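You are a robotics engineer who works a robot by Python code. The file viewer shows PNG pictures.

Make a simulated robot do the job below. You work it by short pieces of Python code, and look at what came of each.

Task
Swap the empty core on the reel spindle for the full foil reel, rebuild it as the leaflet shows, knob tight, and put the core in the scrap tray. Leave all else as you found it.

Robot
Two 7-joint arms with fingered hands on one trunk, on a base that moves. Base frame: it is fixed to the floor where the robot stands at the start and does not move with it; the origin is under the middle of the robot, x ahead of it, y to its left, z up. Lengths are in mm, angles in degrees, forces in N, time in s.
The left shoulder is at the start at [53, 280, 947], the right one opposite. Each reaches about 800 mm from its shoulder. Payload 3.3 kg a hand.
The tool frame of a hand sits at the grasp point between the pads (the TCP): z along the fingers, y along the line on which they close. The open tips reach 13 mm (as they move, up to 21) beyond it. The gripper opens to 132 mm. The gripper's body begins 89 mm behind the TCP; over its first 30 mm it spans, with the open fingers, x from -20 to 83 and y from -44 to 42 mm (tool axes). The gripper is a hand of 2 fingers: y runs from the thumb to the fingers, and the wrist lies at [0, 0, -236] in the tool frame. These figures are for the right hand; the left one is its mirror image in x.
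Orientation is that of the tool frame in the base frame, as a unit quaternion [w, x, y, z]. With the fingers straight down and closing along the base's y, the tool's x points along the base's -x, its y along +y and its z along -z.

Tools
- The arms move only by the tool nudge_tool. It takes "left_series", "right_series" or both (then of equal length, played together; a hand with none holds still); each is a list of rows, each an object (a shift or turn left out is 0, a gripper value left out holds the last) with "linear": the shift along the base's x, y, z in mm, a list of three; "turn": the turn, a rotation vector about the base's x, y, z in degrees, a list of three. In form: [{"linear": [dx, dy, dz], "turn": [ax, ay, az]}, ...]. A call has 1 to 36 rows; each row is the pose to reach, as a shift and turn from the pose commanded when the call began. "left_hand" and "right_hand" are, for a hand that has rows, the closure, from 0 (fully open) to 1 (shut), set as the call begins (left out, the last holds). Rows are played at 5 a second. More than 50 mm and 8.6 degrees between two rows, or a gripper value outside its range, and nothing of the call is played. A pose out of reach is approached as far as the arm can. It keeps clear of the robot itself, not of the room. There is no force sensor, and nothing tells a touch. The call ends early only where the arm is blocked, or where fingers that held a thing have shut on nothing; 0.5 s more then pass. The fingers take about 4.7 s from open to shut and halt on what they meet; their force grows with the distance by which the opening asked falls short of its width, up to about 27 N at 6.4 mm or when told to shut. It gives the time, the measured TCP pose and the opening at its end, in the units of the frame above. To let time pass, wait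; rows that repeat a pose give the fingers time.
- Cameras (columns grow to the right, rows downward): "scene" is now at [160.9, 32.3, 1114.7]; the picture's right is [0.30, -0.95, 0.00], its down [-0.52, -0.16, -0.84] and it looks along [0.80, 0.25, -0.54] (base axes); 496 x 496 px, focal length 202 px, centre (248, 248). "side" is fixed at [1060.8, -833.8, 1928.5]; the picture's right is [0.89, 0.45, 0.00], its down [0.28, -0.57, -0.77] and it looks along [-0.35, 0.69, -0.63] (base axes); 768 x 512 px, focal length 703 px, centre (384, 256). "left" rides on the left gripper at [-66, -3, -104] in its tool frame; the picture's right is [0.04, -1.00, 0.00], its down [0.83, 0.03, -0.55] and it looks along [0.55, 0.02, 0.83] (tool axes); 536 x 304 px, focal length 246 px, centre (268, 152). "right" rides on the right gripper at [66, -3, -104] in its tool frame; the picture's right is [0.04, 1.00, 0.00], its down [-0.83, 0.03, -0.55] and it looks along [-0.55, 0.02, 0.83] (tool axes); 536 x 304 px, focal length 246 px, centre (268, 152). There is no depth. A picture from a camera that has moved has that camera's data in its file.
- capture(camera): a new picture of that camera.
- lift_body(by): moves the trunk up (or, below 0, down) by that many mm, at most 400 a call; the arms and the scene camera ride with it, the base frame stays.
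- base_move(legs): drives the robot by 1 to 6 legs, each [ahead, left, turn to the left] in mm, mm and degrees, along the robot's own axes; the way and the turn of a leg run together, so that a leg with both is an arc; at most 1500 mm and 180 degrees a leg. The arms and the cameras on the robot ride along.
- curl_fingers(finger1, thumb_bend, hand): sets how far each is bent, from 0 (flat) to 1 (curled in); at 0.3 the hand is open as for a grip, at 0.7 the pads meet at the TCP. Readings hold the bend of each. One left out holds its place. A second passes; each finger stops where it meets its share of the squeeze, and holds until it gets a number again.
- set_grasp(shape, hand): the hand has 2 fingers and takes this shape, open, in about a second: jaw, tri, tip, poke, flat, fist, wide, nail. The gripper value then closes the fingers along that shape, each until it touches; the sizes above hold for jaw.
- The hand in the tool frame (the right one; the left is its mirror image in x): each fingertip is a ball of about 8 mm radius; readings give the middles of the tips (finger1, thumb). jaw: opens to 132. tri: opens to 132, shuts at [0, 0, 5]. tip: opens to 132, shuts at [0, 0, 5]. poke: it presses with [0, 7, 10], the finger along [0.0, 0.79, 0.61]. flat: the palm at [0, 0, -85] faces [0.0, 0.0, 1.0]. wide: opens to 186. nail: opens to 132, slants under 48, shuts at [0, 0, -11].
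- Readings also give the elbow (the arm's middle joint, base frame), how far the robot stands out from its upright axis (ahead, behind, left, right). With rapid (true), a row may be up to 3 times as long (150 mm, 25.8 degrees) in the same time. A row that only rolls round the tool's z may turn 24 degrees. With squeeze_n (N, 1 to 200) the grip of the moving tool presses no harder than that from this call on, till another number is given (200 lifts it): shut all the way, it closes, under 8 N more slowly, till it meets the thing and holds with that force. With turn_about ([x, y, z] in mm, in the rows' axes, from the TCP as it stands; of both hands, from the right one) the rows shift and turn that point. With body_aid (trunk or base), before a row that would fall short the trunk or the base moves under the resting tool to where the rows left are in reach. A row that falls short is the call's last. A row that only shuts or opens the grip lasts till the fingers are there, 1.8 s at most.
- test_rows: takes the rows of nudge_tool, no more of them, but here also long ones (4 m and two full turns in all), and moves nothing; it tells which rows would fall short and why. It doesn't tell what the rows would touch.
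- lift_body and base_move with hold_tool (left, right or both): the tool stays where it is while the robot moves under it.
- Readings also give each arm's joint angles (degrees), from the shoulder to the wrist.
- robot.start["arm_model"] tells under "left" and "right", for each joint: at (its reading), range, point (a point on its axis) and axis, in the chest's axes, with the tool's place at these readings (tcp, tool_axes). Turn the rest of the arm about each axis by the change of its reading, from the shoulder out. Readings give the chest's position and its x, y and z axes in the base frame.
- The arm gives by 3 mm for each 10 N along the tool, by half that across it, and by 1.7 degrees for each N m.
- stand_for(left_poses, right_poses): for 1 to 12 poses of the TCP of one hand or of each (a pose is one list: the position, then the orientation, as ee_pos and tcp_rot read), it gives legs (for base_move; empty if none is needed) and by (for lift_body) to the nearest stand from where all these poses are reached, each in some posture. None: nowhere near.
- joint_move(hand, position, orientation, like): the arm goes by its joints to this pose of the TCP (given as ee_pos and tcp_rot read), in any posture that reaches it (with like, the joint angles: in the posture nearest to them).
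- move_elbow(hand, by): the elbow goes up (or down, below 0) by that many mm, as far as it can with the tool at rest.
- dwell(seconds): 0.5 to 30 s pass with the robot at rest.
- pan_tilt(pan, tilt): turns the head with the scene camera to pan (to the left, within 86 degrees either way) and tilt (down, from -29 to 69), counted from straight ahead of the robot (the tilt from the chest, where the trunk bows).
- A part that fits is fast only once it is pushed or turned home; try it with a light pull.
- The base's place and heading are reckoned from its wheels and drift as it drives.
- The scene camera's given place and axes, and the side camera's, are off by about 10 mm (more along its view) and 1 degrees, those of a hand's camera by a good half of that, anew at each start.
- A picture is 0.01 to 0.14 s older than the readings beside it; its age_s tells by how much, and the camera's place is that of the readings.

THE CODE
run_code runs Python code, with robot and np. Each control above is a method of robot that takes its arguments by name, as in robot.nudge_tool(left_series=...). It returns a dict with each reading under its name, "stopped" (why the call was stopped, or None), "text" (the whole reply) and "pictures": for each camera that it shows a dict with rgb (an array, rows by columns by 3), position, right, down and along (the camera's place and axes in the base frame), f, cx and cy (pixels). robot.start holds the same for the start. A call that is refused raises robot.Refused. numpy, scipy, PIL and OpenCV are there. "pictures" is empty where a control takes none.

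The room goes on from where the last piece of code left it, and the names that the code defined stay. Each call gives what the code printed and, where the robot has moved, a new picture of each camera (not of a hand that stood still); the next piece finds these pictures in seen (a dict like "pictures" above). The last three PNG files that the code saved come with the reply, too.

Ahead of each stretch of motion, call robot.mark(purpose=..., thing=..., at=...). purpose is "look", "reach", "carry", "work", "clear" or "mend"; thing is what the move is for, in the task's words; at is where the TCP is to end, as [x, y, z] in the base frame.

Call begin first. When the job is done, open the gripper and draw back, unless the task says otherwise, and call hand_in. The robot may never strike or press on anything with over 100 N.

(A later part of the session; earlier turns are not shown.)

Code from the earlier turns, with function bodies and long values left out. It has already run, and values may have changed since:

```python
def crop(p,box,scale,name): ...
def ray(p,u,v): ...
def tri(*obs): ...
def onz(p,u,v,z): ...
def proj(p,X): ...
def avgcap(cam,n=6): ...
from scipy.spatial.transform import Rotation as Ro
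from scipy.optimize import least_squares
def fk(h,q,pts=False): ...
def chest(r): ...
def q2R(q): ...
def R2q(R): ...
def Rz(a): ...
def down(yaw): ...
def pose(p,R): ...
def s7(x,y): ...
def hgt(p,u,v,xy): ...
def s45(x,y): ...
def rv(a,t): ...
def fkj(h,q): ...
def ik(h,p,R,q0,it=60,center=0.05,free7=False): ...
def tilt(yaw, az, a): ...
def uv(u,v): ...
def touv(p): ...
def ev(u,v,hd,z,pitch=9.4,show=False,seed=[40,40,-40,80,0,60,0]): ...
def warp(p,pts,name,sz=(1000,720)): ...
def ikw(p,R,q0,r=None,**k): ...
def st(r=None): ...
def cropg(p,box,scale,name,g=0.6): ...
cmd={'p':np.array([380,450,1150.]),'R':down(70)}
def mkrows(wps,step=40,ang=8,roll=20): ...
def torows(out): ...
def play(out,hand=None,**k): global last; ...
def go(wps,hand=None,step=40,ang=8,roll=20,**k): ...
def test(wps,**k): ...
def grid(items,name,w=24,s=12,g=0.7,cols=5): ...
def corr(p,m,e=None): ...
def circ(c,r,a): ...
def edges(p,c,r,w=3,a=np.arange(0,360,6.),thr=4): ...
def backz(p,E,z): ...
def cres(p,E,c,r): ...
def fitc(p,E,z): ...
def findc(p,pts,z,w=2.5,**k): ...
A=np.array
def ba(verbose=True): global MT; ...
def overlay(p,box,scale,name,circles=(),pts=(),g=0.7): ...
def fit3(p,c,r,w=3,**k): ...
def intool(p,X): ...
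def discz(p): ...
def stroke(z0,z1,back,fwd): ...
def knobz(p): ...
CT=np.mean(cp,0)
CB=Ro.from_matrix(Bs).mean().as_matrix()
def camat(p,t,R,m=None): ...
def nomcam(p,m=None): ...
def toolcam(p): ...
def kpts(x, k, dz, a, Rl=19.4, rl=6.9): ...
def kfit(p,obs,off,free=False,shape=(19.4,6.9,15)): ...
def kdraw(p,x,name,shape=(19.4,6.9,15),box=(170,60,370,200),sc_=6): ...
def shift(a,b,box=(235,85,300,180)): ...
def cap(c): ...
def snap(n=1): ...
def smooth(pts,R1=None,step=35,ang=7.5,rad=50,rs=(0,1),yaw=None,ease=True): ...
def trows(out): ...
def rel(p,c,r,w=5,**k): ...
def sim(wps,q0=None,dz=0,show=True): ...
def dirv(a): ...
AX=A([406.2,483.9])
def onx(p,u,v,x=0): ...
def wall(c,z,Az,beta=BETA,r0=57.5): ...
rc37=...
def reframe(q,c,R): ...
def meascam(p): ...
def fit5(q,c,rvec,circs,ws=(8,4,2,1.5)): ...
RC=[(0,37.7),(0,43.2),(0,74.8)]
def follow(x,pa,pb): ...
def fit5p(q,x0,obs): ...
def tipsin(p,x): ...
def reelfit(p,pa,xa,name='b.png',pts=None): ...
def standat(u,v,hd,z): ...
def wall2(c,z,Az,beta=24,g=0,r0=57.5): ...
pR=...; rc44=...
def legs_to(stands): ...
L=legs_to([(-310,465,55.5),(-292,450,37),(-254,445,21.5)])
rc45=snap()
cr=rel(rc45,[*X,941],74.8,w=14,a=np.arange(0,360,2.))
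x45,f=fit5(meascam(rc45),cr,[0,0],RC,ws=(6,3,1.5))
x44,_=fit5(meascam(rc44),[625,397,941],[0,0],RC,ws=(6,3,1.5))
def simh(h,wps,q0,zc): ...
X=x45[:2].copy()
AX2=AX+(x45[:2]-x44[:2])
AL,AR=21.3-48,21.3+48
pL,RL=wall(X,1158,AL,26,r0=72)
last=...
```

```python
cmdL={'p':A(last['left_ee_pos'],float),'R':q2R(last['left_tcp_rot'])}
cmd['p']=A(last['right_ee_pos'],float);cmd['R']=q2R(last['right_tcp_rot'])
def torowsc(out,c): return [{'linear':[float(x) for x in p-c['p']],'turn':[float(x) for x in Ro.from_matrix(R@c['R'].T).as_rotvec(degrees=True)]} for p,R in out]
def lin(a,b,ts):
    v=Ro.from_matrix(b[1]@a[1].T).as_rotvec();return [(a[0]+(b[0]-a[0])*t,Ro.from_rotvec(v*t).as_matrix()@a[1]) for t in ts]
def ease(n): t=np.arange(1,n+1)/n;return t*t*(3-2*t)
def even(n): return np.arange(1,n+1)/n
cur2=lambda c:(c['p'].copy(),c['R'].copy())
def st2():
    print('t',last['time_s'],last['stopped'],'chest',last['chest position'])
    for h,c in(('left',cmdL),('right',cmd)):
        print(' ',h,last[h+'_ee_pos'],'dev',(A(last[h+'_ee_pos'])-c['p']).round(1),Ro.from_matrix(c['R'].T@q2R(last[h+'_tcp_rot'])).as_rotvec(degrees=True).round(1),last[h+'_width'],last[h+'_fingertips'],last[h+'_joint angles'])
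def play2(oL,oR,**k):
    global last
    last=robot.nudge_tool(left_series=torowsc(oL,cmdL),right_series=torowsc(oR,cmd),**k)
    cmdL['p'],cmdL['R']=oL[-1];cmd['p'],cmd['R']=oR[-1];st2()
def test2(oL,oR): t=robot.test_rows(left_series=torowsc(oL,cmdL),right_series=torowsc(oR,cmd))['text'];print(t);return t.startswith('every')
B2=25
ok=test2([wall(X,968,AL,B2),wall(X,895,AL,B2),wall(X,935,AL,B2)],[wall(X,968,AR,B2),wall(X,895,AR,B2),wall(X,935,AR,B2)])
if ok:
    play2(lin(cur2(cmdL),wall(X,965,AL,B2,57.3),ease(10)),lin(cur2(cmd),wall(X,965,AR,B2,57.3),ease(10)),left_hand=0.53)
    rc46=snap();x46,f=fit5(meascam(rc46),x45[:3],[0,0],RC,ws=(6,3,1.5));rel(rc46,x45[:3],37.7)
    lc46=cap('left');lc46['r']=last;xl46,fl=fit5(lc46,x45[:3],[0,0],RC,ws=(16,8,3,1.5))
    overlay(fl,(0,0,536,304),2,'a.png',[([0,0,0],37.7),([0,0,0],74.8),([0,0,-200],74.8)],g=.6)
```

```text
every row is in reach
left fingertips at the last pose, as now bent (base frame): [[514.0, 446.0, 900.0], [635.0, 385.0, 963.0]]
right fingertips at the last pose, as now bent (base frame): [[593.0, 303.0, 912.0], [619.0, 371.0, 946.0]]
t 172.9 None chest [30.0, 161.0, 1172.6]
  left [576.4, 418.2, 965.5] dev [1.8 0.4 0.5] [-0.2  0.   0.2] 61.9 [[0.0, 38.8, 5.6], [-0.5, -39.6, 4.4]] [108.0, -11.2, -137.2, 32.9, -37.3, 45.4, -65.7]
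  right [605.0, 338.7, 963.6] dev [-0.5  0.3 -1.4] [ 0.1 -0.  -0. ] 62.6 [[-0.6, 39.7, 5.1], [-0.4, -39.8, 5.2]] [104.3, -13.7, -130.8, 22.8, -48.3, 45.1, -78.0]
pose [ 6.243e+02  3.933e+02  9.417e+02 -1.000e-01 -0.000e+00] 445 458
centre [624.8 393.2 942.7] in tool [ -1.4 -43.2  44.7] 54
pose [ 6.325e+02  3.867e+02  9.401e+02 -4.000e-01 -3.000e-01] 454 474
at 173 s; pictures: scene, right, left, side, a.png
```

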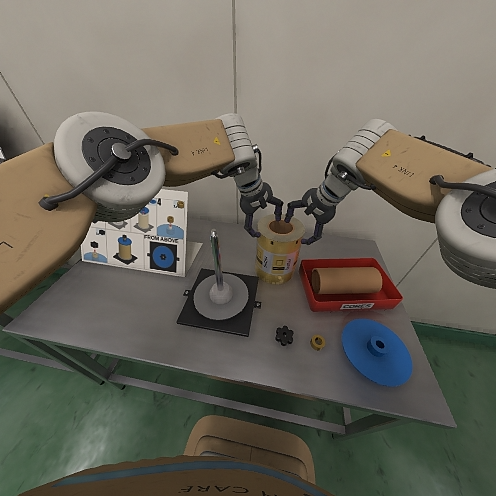

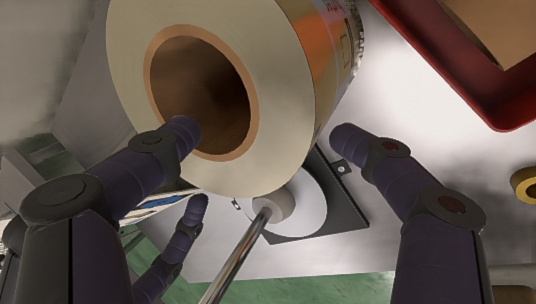

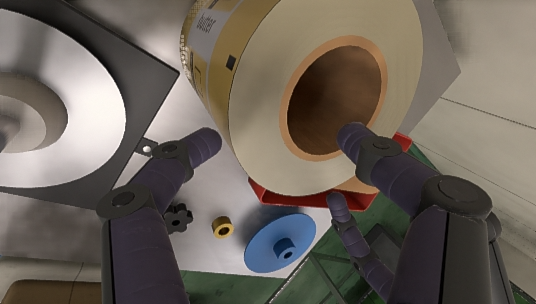

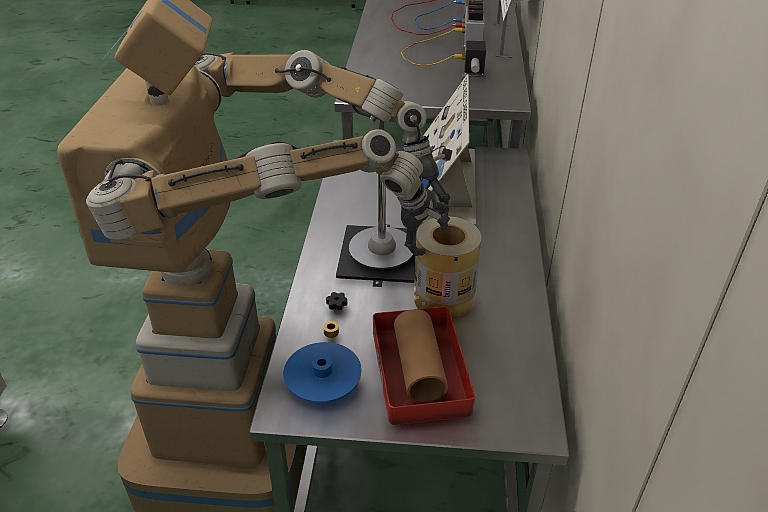

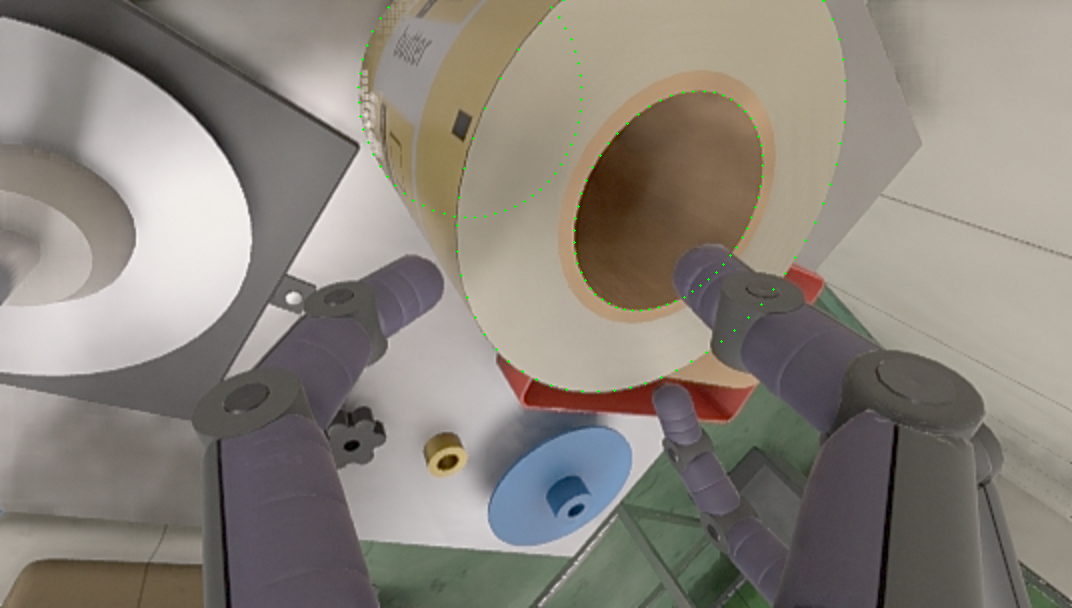

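```python
def tipsw(r,h): return [A(r[h+'_ee_pos'])+q2R(r[h+'_tcp_rot'])@t for t in r[h+'_fingertips']]
tl=tipsw(last,'left');tr=tipsw(last,'right')
print('left finger in right cam',proj(meascam(rc46),tl[0]).round(1),'seen (199,202)')
print('left tips in left cam',proj(lc46,A(tl)).round(1),'seen (207.5,141.5),(354,138.5)','right finger',proj(lc46,tr[0]).round(1),'seen (336,201)')
Mx=np.diag([-1.,1,1]);CTL=Mx@CT;CBL=Mx@CB@Mx
def lcam(p,m):
    t,R=A(p['r']['left_ee_pos']),q2R(p['r']['left_tcp_rot']);q=dict(p);q['position']=t+R@CTL;q['right'],q['down'],q['along']=(R@CBL).T;return corr(q,m)
Es=[edges(fl,[0,0,z],r,1.5,a=np.arange(0,360,6.)) for z,r in RC]
def fL(m):
    q=lcam(lc46,m[:6]);c=x46[:3]+m[6:9]
    return np.concatenate([m[:6]/[5,5,7,.6,.6,.6],m[6:9]/1.2,(proj(q,A(tl))-[(207.5,141.5),(354,138.5)]).ravel()/2,(proj(q,tr[0]+m[6:9])-[336,201])/2]+[cres(q,E,c,r)/1 for E,(z,r) in zip(Es,RC)])
s=least_squares(fL,np.zeros(9),loss='soft_l1');ML=s.x[:6];print(s.x.round(2),s.fun[:15].round(1))
```

```text
left finger in right cam [196.7 199.7] seen (199,202)
left tips in left cam [[190.6 141.6]
 [342.8 136.6]] seen (207.5,141.5),(354,138.5) right finger [327.  203.5] seen (336,201)
[-5.11  1.88 -4.86  0.25 -0.52  0.01  1.64  0.35 -0.48] [-1.   0.4 -0.7  0.4 -0.9  0.   1.4  0.3 -0.4  0.2 -0.  -0.1 -0.9 -0.1
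 -0.3]
at 173 s; pictures: none, as the robot has not moved
```

```python
XL,XR=A([624.6,393.3]),A([624.8,393.2])
def snap2():
    p=snap();p['L']=dict(cap('left'));p['L']['r']=last;return p
def tips2(p,x):
    R=Ro.from_rotvec([x[3],x[4],0],degrees=True).as_matrix()
    for h in('left','right'):
        print('  ',h,[(float(np.hypot(*Y[:2]).round(1)),float(np.degrees(np.arctan2(Y[1],Y[0])).round(1)),float(Y[2].round(1))) for Y in[R.T@(t-x[:3]) for t in tipsw(p['r'],h)]])
    print('   bottom centre',(x[:3]-200*R[:,2]).round(1))
robot.mark(purpose='reach',thing='full foil reel',at=[float(x) for x in wall(XR,896,AR,B2)[0]])
play2(lin(cur2(cmdL),wall(XL,894,AL,B2,57.3),ease(7)),lin(cur2(cmd),wall(XR,896,AR,B2,57.3),ease(7)))
rc47=snap2();x47,f=fit5(meascam(rc47),x46[:3],[0,0],RC,ws=(8,4,2,1.5));tips2(rc47,x47)
if not last['stopped']:
    robot.mark(purpose='carry',thing='full foil reel',at=[float(x) for x in wall(AX2,924,AR+10,B2)[0]])
    play2([cur2(cmdL)]*2,[cur2(cmd)]*2,left_hand=1.0,right_hand=1.0,squeeze_n=200)
    rc48=snap2();x48,f=fit5(meascam(rc48),x47[:3],[0,0],RC,ws=(10,6,3,1.5));tips2(rc48,x48)
    overlay(rc48['L'],(0,0,536,304),2,'a.png',g=.6)
```

```text
t 174.9 None chest [29.9, 161.0, 1172.6]
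  left [574.5, 419.0, 893.3] dev [ 1.1 -0.  -0.7] [-0.2  0.   0.2] 61.3 [[0.0, 38.8, 5.6], [-0.5, -39.6, 4.4]] [99.7, -10.7, -137.5, 32.6, -33.3, 38.5, -66.2]
  right [604.7, 340.2, 894.0] dev [ 0.2  0.6 -2. ] [ 0.2 -0.  -0. ] 62.6 [[-0.6, 39.7, 5.1], [-0.4, -39.8, 5.2]] [96.2, -13.3, -130.5, 22.6, -43.2, 38.6, -77.7]
pose [ 6.248e+02  3.931e+02  9.411e+02  0.000e+00 -1.000e-01] 384 402
   left [(89.5, 152.9, -69.0), (18.8, 150.6, -35.1)]
   right [(90.4, -111.2, -68.5), (18.4, -112.4, -34.8)]
   bottom centre [625.1 393.2 741.1]
t 176.8 None chest [30.3, 162.6, 1174.2]
  left [572.8, 418.0, 893.3] dev [-0.6 -1.  -0.7] [-1.1 -0.2  0.5] 38.0 [[-0.3, 26.2, 4.5], [0.5, -24.2, 2.7]] [99.8, -11.6, -138.6, 31.9, -33.7, 39.7, -66.0]
  right [602.7, 339.5, 894.1] dev [-1.8 -0.1 -1.9] [-0.9  0.  -0.2] 37.0 [[0.4, 25.4, 5.7], [0.2, -24.4, 4.1]] [96.5, -14.1, -132.2, 22.3, -43.3, 40.1, -76.7]
pose [ 6.221e+02  3.922e+02  9.420e+02  1.000e-01 -8.000e-01] 351 372
   left [(78.5, 152.6, -62.5), (32.9, 153.5, -41.0)]
   right [(77.4, -110.6, -63.0), (32.5, -110.6, -41.5)]
   bottom centre [625.  392.6 742.1]
at 177 s; pictures: scene, right, left, side, a.png
```

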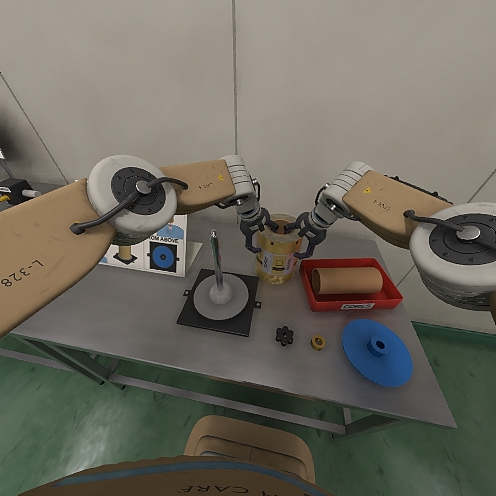

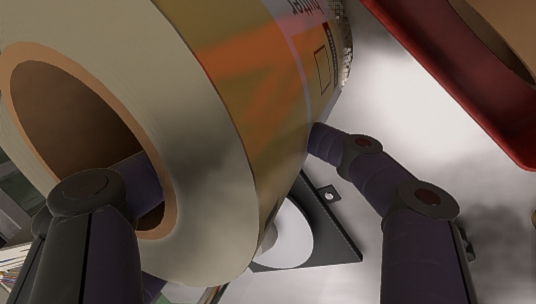

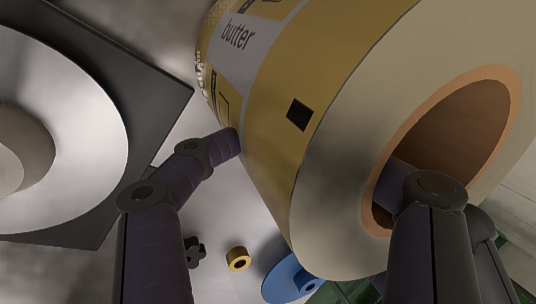

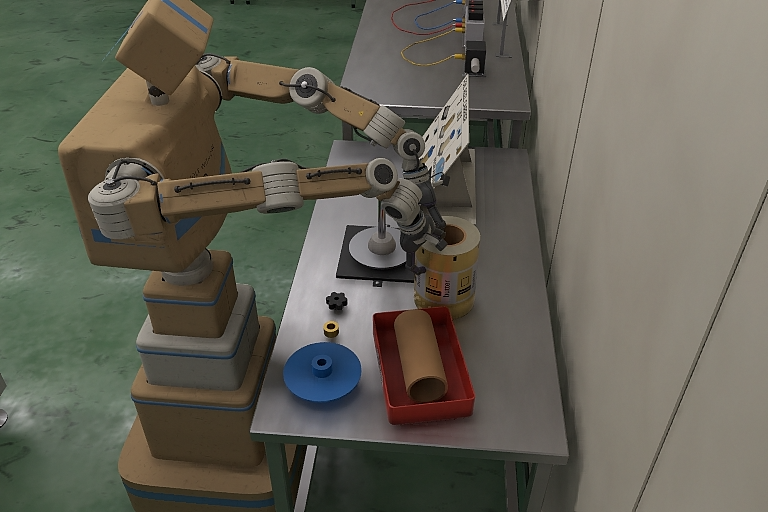

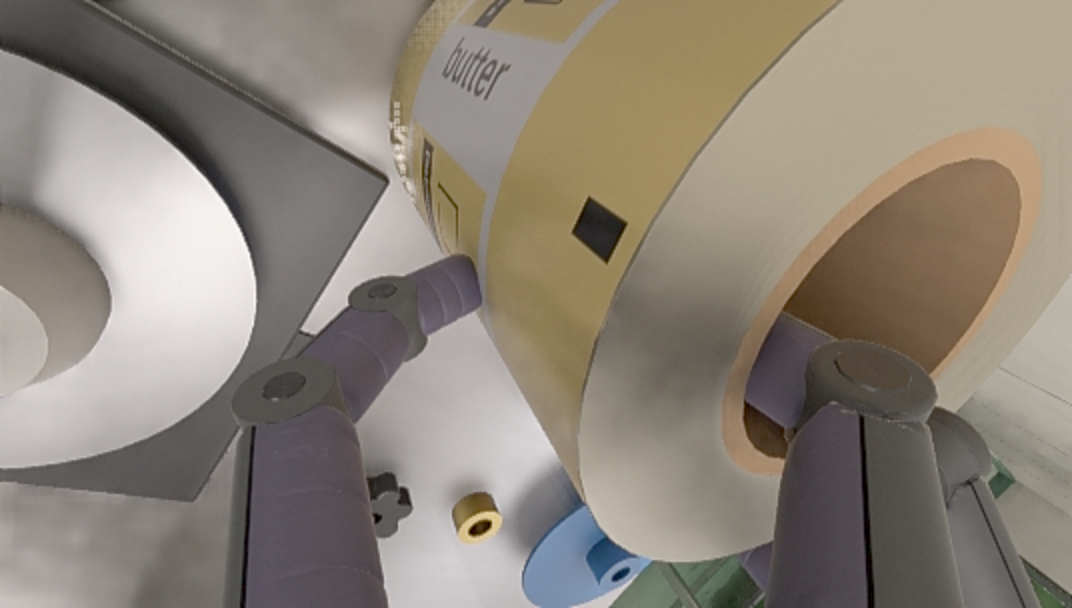

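```python
def both(d,ts,yaw=0,about=None,rotv=None):
    out=[]
    for c in(cmdL,cmd):
        o=[]
        for t in ts:
            M=Rz(yaw*t) if rotv is None else Ro.from_rotvec(A(rotv)*t,degrees=True).as_matrix();ab=c['p'] if about is None else A(about,float)
            o.append((ab+M@(c['p']-ab)+A(d,float)*t,M@c['R']))
        out.append(o)
    return out
play2(*both([0,0,25],even(6)))
rc49=snap2();x49=reelfit(rc49,rc48,x48);tips2(rc49,x49)
cropg(cap('side'),(380,150,540,350),5,'c.png')
```

```text
t 178.4 None chest [32.6, 160.7, 1172.9]
  left [571.4, 416.3, 912.4] dev [-2.  -2.7 -6.6] [-1.6  0.2  0.6] 37.1 [[-0.3, 26.2, 4.5], [0.5, -24.2, 2.7]] [103.3, -10.8, -137.2, 34.7, -35.6, 40.4, -66.1]
  right [599.9, 339.4, 916.8] dev [-4.6 -0.2 -4.2] [-1.8 -0.2 -0.1] 36.4 [[-0.5, 26.5, 5.2], [-0.6, -24.5, 3.7]] [100.0, -13.8, -131.2, 24.3, -46.3, 41.3, -77.0]
pose [ 6.193e+02  3.918e+02  9.626e+02 -6.000e-01 -1.000e+00] 364 388
  tip r 78.0 az -111.7 z -61.3
  tip r 31.8 az -112.6 z -39.7
  lowest 761.1
   left [(77.4, 152.5, -63.2), (31.4, 153.9, -42.5)]
   right [(78.0, -111.7, -61.3), (31.8, -112.6, -39.7)]
   bottom centre [622.8 389.8 762.7]
at 178 s; pictures: scene, right, left, side, b.png, c.png
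```

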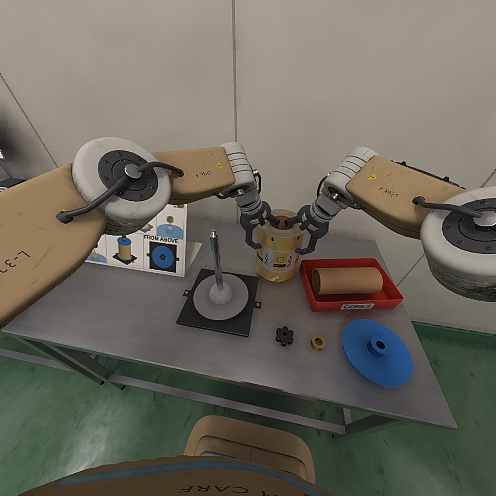

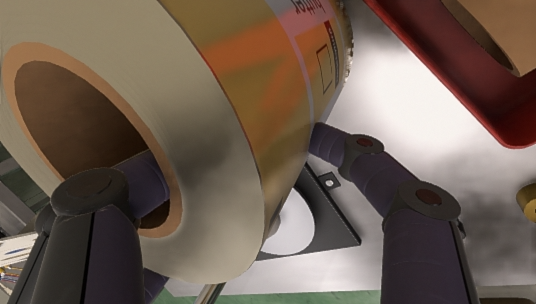

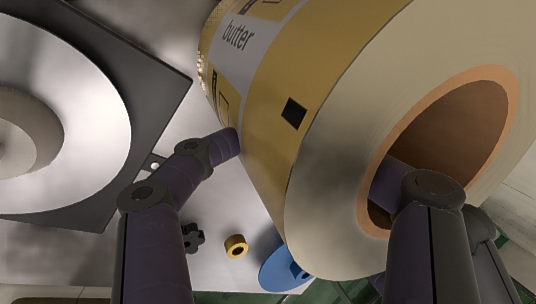

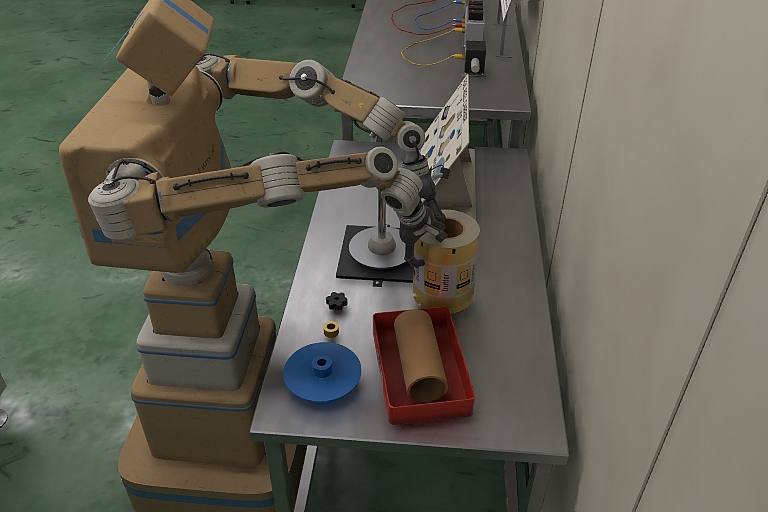

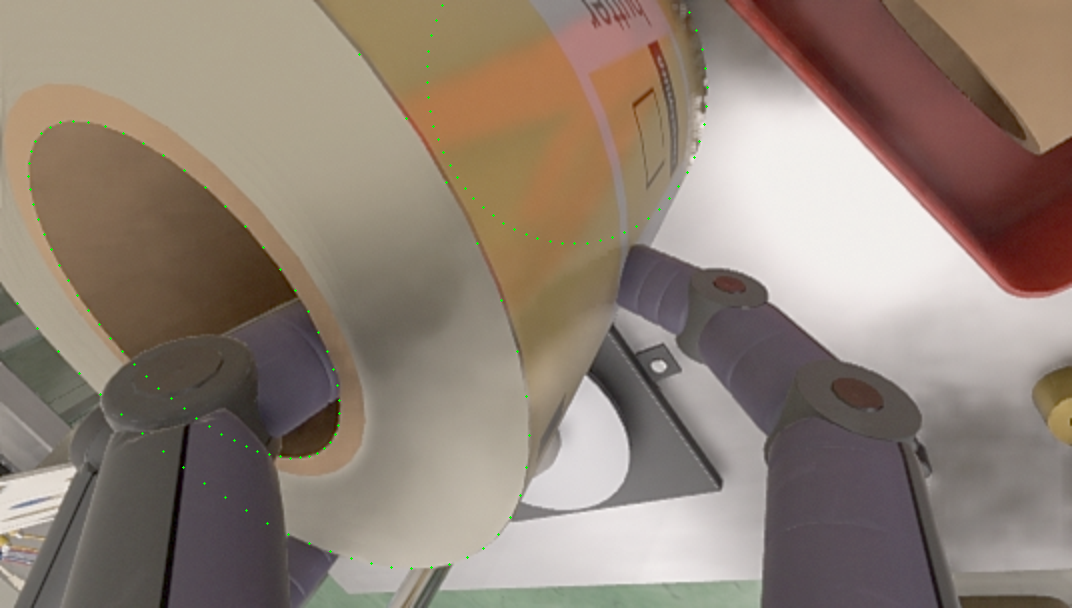

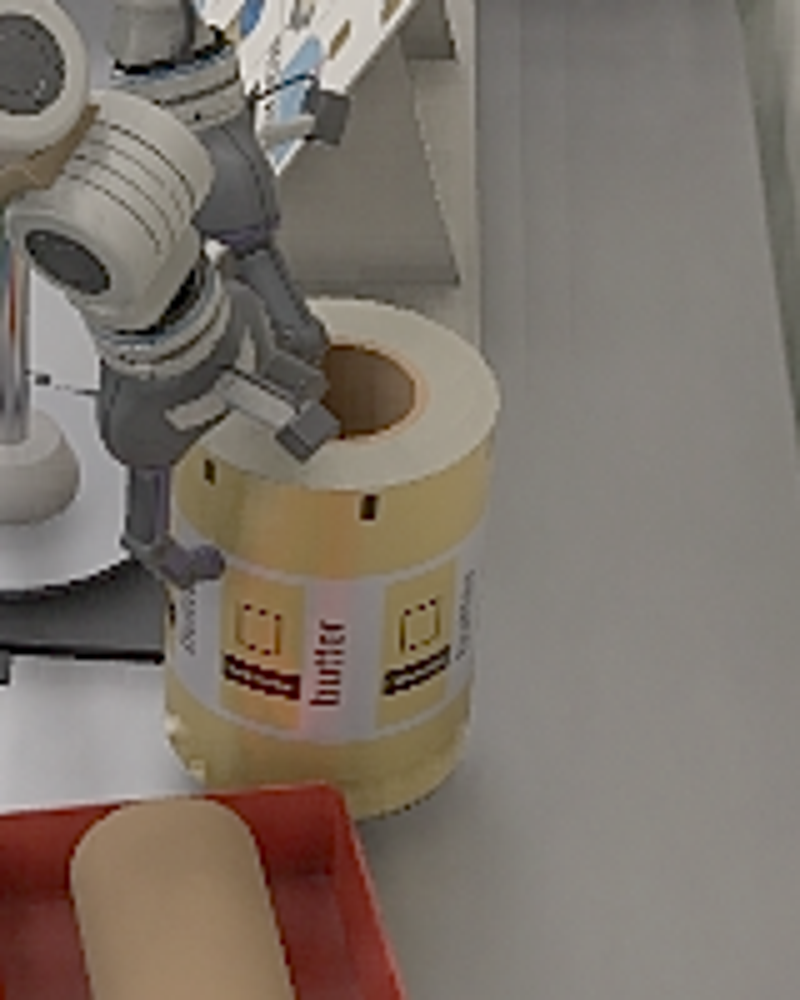

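```python
def liftboth(dz):
    global last
    last=robot.lift_body(by=dz);cmd['p']=cmd['p']+[0,0,dz];cmdL['p']=cmdL['p']+[0,0,dz];st2()
    print([l for l in last['text'].split('\n') if ':' not in l])
liftboth(90)
rc50=snap2();x50=reelfit(rc50,rc49,x49);tips2(rc50,x50)
slip=np.linalg.norm(intool(rc50,x50[:3])-intool(rc49,x49[:3]));print('slip',slip)
if slip<1.5 and not last['stopped']:
    liftboth(207)
    rc51=snap2();x51=reelfit(rc51,rc50,x50);tips2(rc51,x51)
```

```text
t 180.1 None chest [30.5, 159.5, 1262.8]
  left [572.2, 416.1, 1002.6] dev [-1.2 -2.9 -6.4] [-1.6  0.2  0.6] 37.1 [[-0.3, 26.2, 4.5], [0.5, -24.2, 2.7]] [101.8, -12.0, -143.4, 33.5, -28.9, 43.6, -60.1]
  right [601.1, 337.4, 1005.0] dev [-3.4 -2.2 -6. ] [-1.9 -0.2 -0.1] 36.6 [[-0.5, 26.5, 5.2], [-0.6, -24.5, 3.7]] [101.7, -12.3, -142.0, 32.3, -31.3, 44.1, -61.9]
[]
pose [ 6.2050e+02  3.8970e+02  1.0507e+03 -6.0000e-01 -1.0000e+00] 362 388
  tip r 78.0 az -111.7 z -61.1
  tip r 31.7 az -112.7 z -39.6
  lowest 849.2
   left [(78.6, 151.5, -61.0), (32.6, 151.4, -40.3)]
   right [(78.0, -111.7, -61.1), (31.7, -112.7, -39.6)]
   bottom centre [624.1 387.7 850.8]
slip 0.12041594578791376
t 183.3 None chest [28.7, 161.3, 1467.6]
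  left [573.0, 415.2, 1208.6] dev [-0.4 -3.8 -7.4] [-1.8  0.2  0.6] 37.2 [[-0.3, 25.9, 3.5], [0.5, -24.2, 2.7]] [101.4, -12.2, -145.1, 33.6, -26.7, 44.4, -58.2]
  right [601.7, 338.3, 1211.4] dev [-2.8 -1.3 -6.6] [-1.9 -0.2 -0.1] 36.6 [[-0.5, 26.5, 5.2], [-0.6, -24.5, 3.7]] [101.6, -12.4, -145.0, 33.1, -27.3, 45.1, -58.1]
[]
pose [ 6.2110e+02  3.9070e+02  1.2571e+03 -5.0000e-01 -1.0000e+00] 369 389
  tip r 78.1 az -111.6 z -61.1
  tip r 31.8 az -112.5 z -39.6
  lowest 1055.7
   left [(77.6, 152.6, -60.4), (31.5, 154.2, -40.8)]
   right [(78.1, -111.6, -61.1), (31.8, -112.5, -39.6)]
   bottom centre [ 624.6  388.8 1057.2]
at 183 s; pictures: scene, right, left, side, b.png
```

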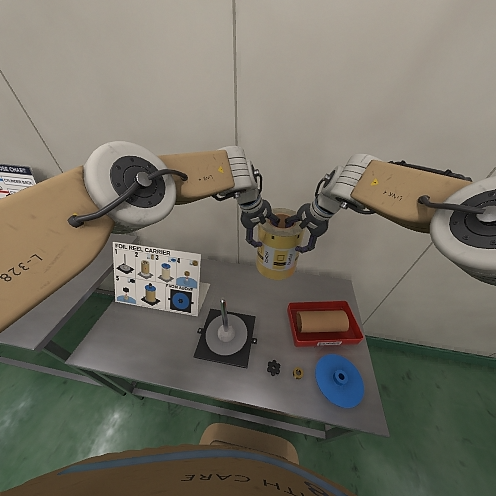

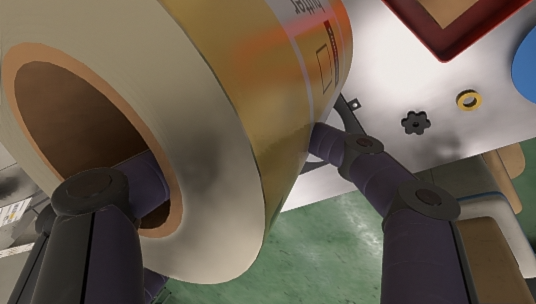

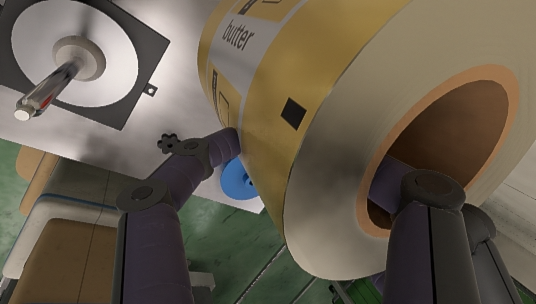

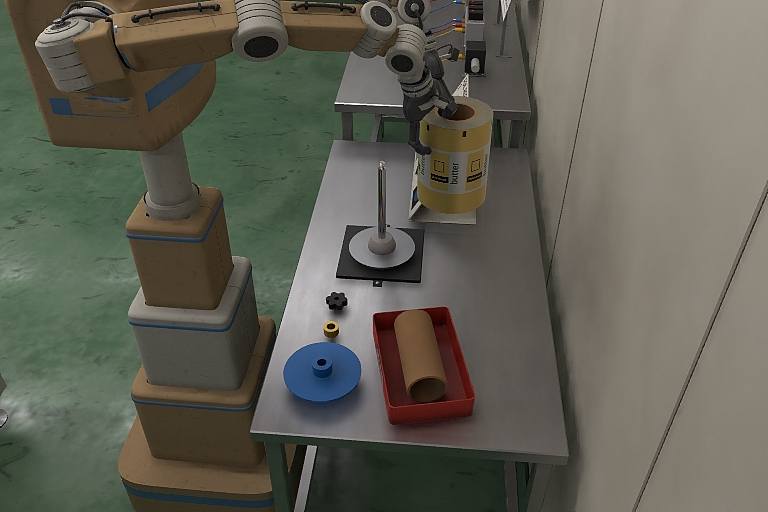

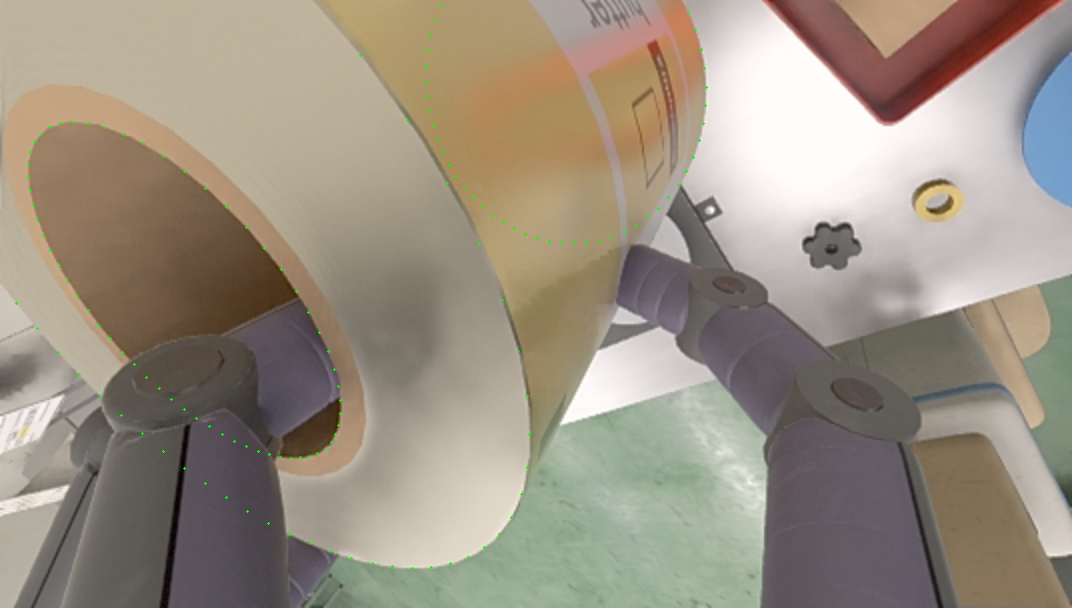

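```python
for p in(rc37,rc44):
    q=meascam(p);E=edges(q,[*AX,768],87,4,a=np.arange(0,360,3.));c,r_=fitc(q,E,768);E=edges(q,c,r_,2,a=np.arange(0,360,3.));print('old',fitc(q,E,768))
for q in(meascam(rc45),meascam(rc46),lcam(lc46,ML),lcam(rc51['L'],ML)):
    E=edges(q,[*AX2,768],87,5,a=np.arange(0,360,3.));c,r_=fitc(q,E,768);E=edges(q,c,r_,2,a=np.arange(0,360,3.));print(fitc(q,E,768))
print(AX2,onz(lcam(rc51['L'],ML),22.5,115,1030))
top=x51[:3];d=np.r_[AX2-top[:2],0]
oL,oR=both(d,ease(22),about=top,rotv=[0.45,1.0,10])
test2(oL,oR)
```

```text
old (array([406.42658464, 483.90155662, 768.        ]), np.float64(88.27974858756845))
old (array([405.73379266, 484.03919121, 768.        ]), np.float64(88.73653151237781))
(array([407.3919258 , 480.34027652, 768.        ]), np.float64(88.73626255488696))
(array([405.6171265, 481.24577  , 768.       ]), np.float64(88.73091289528192))
(array([409.35091197, 482.38887431, 768.        ]), np.float64(88.10767436199686))
(array([408.66284647, 480.57878272, 768.        ]), np.float64(88.27464457530562))
[407.43204658 478.86552409] [ 409.1  480.4 1030. ]
every row is in reach
left fingertips at the last pose, as now bent (base frame): [[331.0, 504.0, 1204.0], [375.0, 491.0, 1225.0]]
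right fingertips at the last pose, as now bent (base frame): [[395.0, 402.0, 1201.0], [403.0, 446.0, 1223.0]]
at 183 s; pictures: scene, side
```

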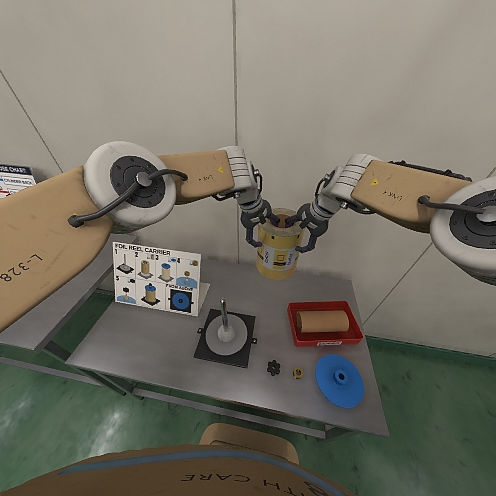

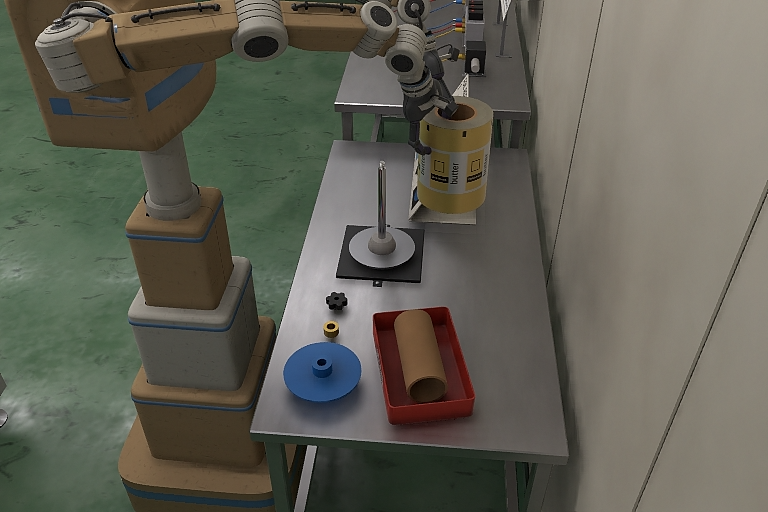

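```python
AX2=A([407,480.5]);d=np.r_[AX2-top[:2],0]
play2(*both(d,ease(24),about=top,rotv=[0.45,1.0,10]))
rc52=snap2();x52=reelfit(rc52,rc51,x51);tips2(rc52,x52)
print('slip',intool(rc52,x52[:3])-intool(rc51,x51[:3]))
def flange(q):
    E=edges(q,[*AX2,768],88.5,5,a=np.arange(0,360,2.))
    if len(E)>8:
        s=least_squares(lambda x:cres(q,E,A([*x,768]),88.5),AX2,loss='cauchy',f_scale=.3);print('flange',s.x.round(1),(abs(s.fun)<.5).sum())
flange(meascam(rc52));flange(lcam(rc52['L'],ML))
cropg(cap('side'),(310,40,460,290),4,'c.png')
```

```text
t 188.7 None chest [25.1, 160.7, 1469.7]
  left [352.3, 498.6, 1212.7] dev [-2.1 -1.8 -4.4] [-1.6  0.2  1.1] 37.1 [[-0.3, 25.9, 3.5], [0.0, -23.9, 3.4]] [116.8, 36.5, -122.1, 115.5, -49.5, -1.6, -51.7]
  right [394.1, 426.5, 1215.1] dev [-4.8 -1.  -2.7] [-1.7 -0.1 -0.1] 36.2 [[-0.3, 25.0, 3.9], [-0.6, -24.5, 3.7]] [106.8, -17.1, -113.7, 63.8, -47.9, 16.3, -57.3]
pose [ 4.047e+02  4.814e+02  1.261e+03  1.000e-01 -6.000e-01] 368 386
  tip r 77.5 az -101.6 z -59.2
  tip r 32.1 az -102.7 z -39.5
  lowest 1060.3
   left [(78.3, 161.9, -60.7), (32.1, 161.9, -42.1)]
   right [(77.5, -101.6, -59.2), (32.1, -102.7, -39.5)]
   bottom centre [ 406.6  481.6 1061. ]
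slip [-0.16 -0.26  0.28]
flange [407.  481.3] 42
flange [408.  480.9] 51
at 189 s; pictures: scene, right, left, side, b.png, c.png
```

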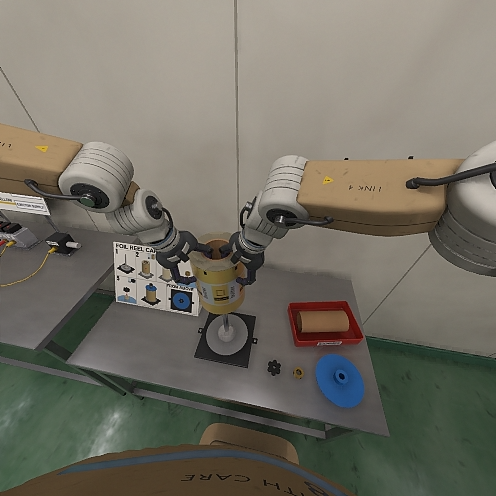

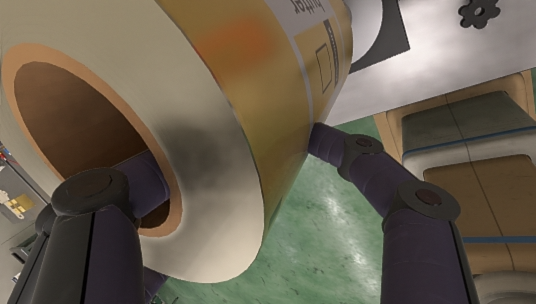

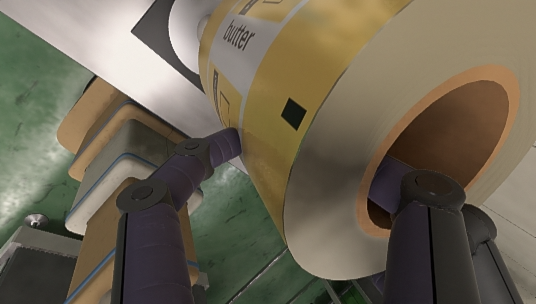

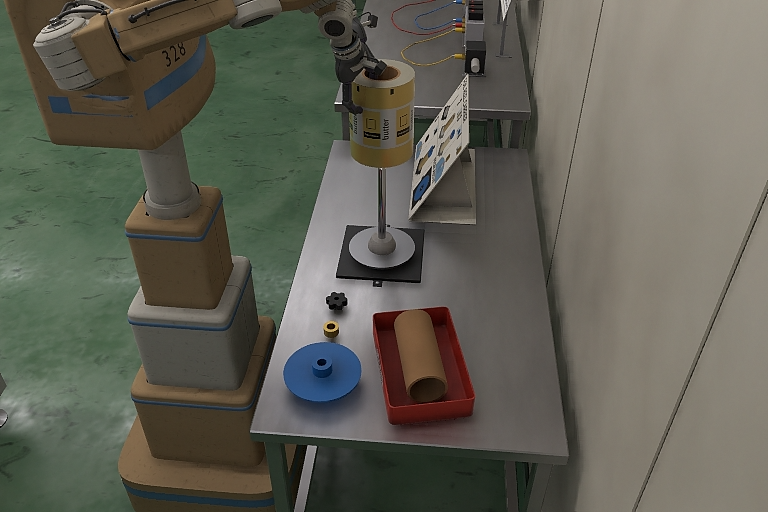

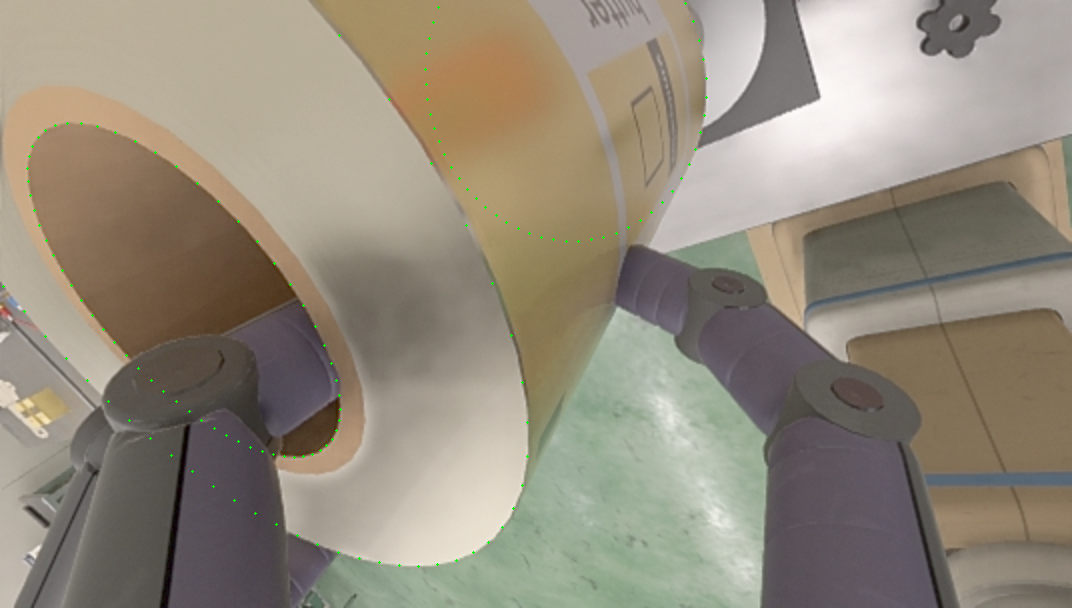

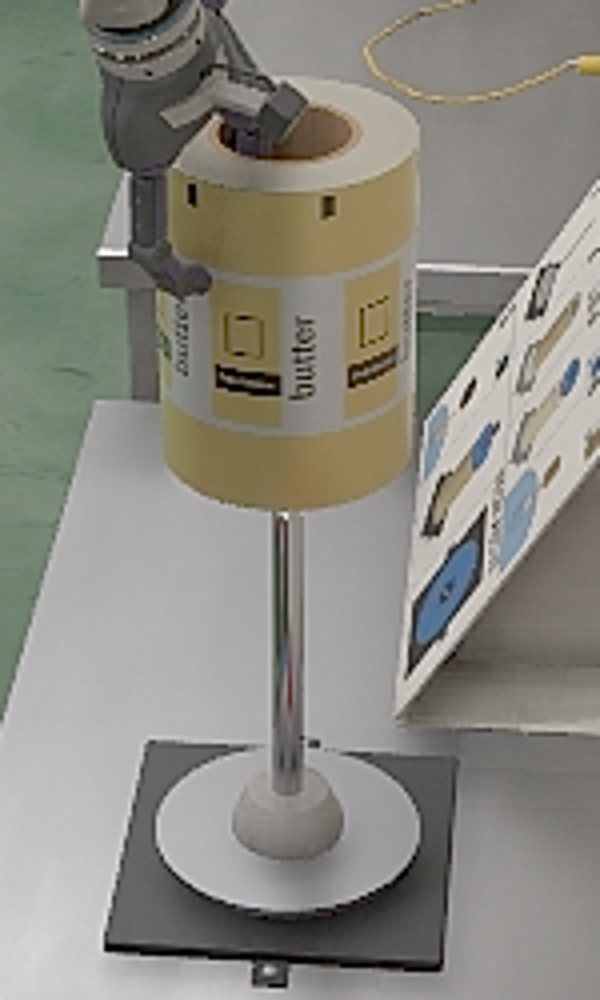

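```python
liftboth(-200)
rc53=snap2();x53=reelfit(rc53,rc52,x52);tips2(rc53,x53);flange(meascam(rc53));flange(lcam(rc53['L'],ML))
test2(*both([0,0,-100],even(4)))
```

```text
t 191.7 None chest [25.5, 162.4, 1269.3]
  left [353.6, 499.8, 1012.0] dev [-0.8 -0.6 -5.1] [-1.6  0.2  1.1] 37.1 [[-0.3, 25.9, 3.5], [0.0, -23.9, 3.4]] [95.6, 41.4, -89.1, 113.6, -73.7, -7.8, -57.4]
  right [394.4, 426.5, 1013.6] dev [-4.5 -1.  -4.2] [-1.7  0.  -0.1] 36.2 [[-0.3, 25.0, 3.9], [-0.6, -24.5, 3.7]] [103.9, -16.4, -106.8, 61.7, -54.8, 12.1, -62.9]
[]
pose [ 4.0480e+02  4.8150e+02  1.0595e+03  2.0000e-01 -7.0000e-01] 359 385
  tip r 77.7 az -101.6 z -59.0
  tip r 32.2 az -102.6 z -39.4
  lowest 858.5
   left [(77.7, 160.9, -59.7), (31.5, 159.5, -41.2)]
   right [(77.7, -101.6, -59.0), (32.2, -102.6, -39.4)]
   bottom centre [407.4 482.  859.5]
flange [408.  481.2] 40
flange [409.7 481.3] 46
every row is in reach
left fingertips at the last pose, as now bent (base frame): [[331.0, 506.0, 904.0], [375.0, 493.0, 924.0]]
right fingertips at the last pose, as now bent (base frame): [[394.0, 404.0, 902.0], [403.0, 447.0, 923.0]]
at 192 s; pictures: scene, right, left, side, b.png
```

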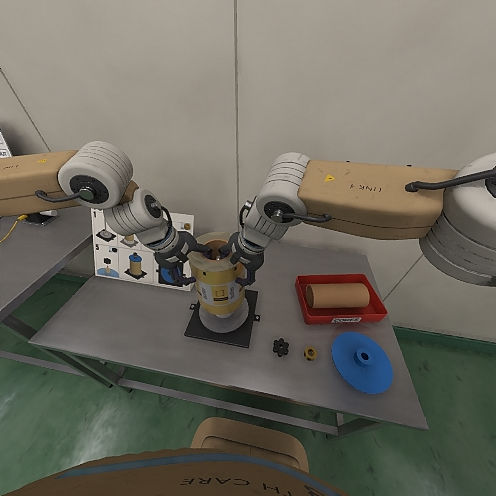

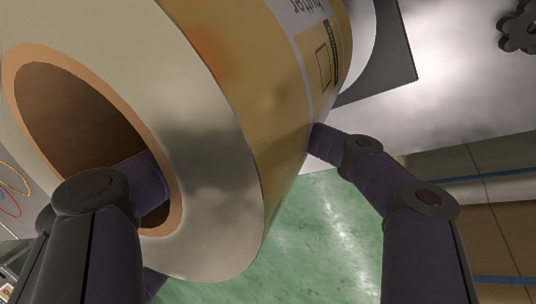

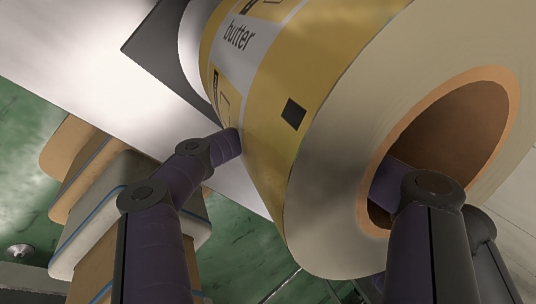

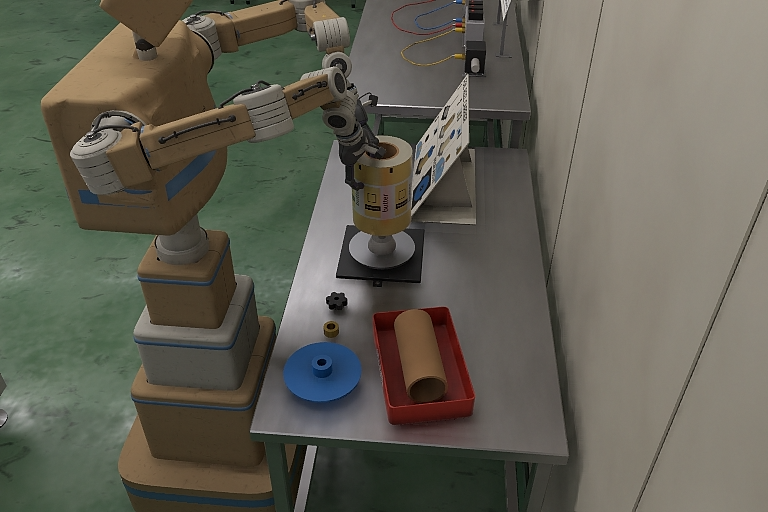

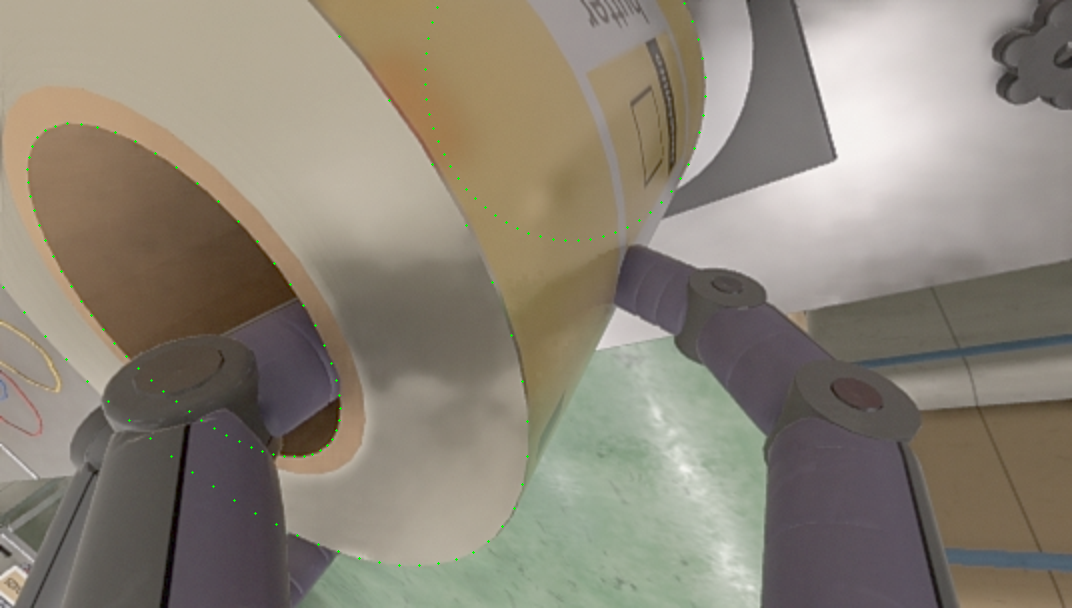

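```python
zs=A([4,14,28,42,54,64,72,78,83,87,90,93,95.5])
play2(*both([0.5,-0.5,-95.5],zs/95.5))
rc54=snap2();x54=reelfit(rc54,rc53,x53);tips2(rc54,x54);flange(meascam(rc54));flange(lcam(rc54['L'],ML))
cropg(cap('side'),(320,130,450,290),6,'c.png');cropg(cap('scene'),(160,210,290,350),7,'a.png')
```

```text
t 194.5 None chest [25.4, 160.9, 1270.2]
  left [353.5, 498.4, 921.1] dev [-1.4 -1.5 -0.5] [-1.4 -0.   0.8] 37.9 [[-0.1, 24.2, 4.2], [0.0, -24.9, 3.6]] [82.5, 40.6, -93.5, 107.8, -62.9, -19.0, -66.8]
  right [395.4, 426.3, 923.9] dev [-4.  -0.7  1.6] [-1.5 -0.1  0.2] 36.5 [[-0.3, 25.0, 3.9], [-0.2, -25.0, 3.8]] [91.8, -18.4, -113.8, 56.0, -47.3, 6.5, -67.0]
pose [ 4.064e+02  4.815e+02  9.703e+02  2.000e-01 -1.000e-01] 337 355
  tip r 77.8 az -101.7 z -59.7
  tip r 32.0 az -101.8 z -39.7
  lowest 770.0
   left [(76.4, 162.4, -62.2), (31.2, 162.4, -43.0)]
   right [(77.8, -101.7, -59.7), (32.0, -101.8, -39.7)]
   bottom centre [406.7 482.1 770.3]
flange [406.6 483. ] 39
flange [409.  480.9] 48
at 194 s; pictures: scene, right, left, side, b.png, c.png, a.png
```

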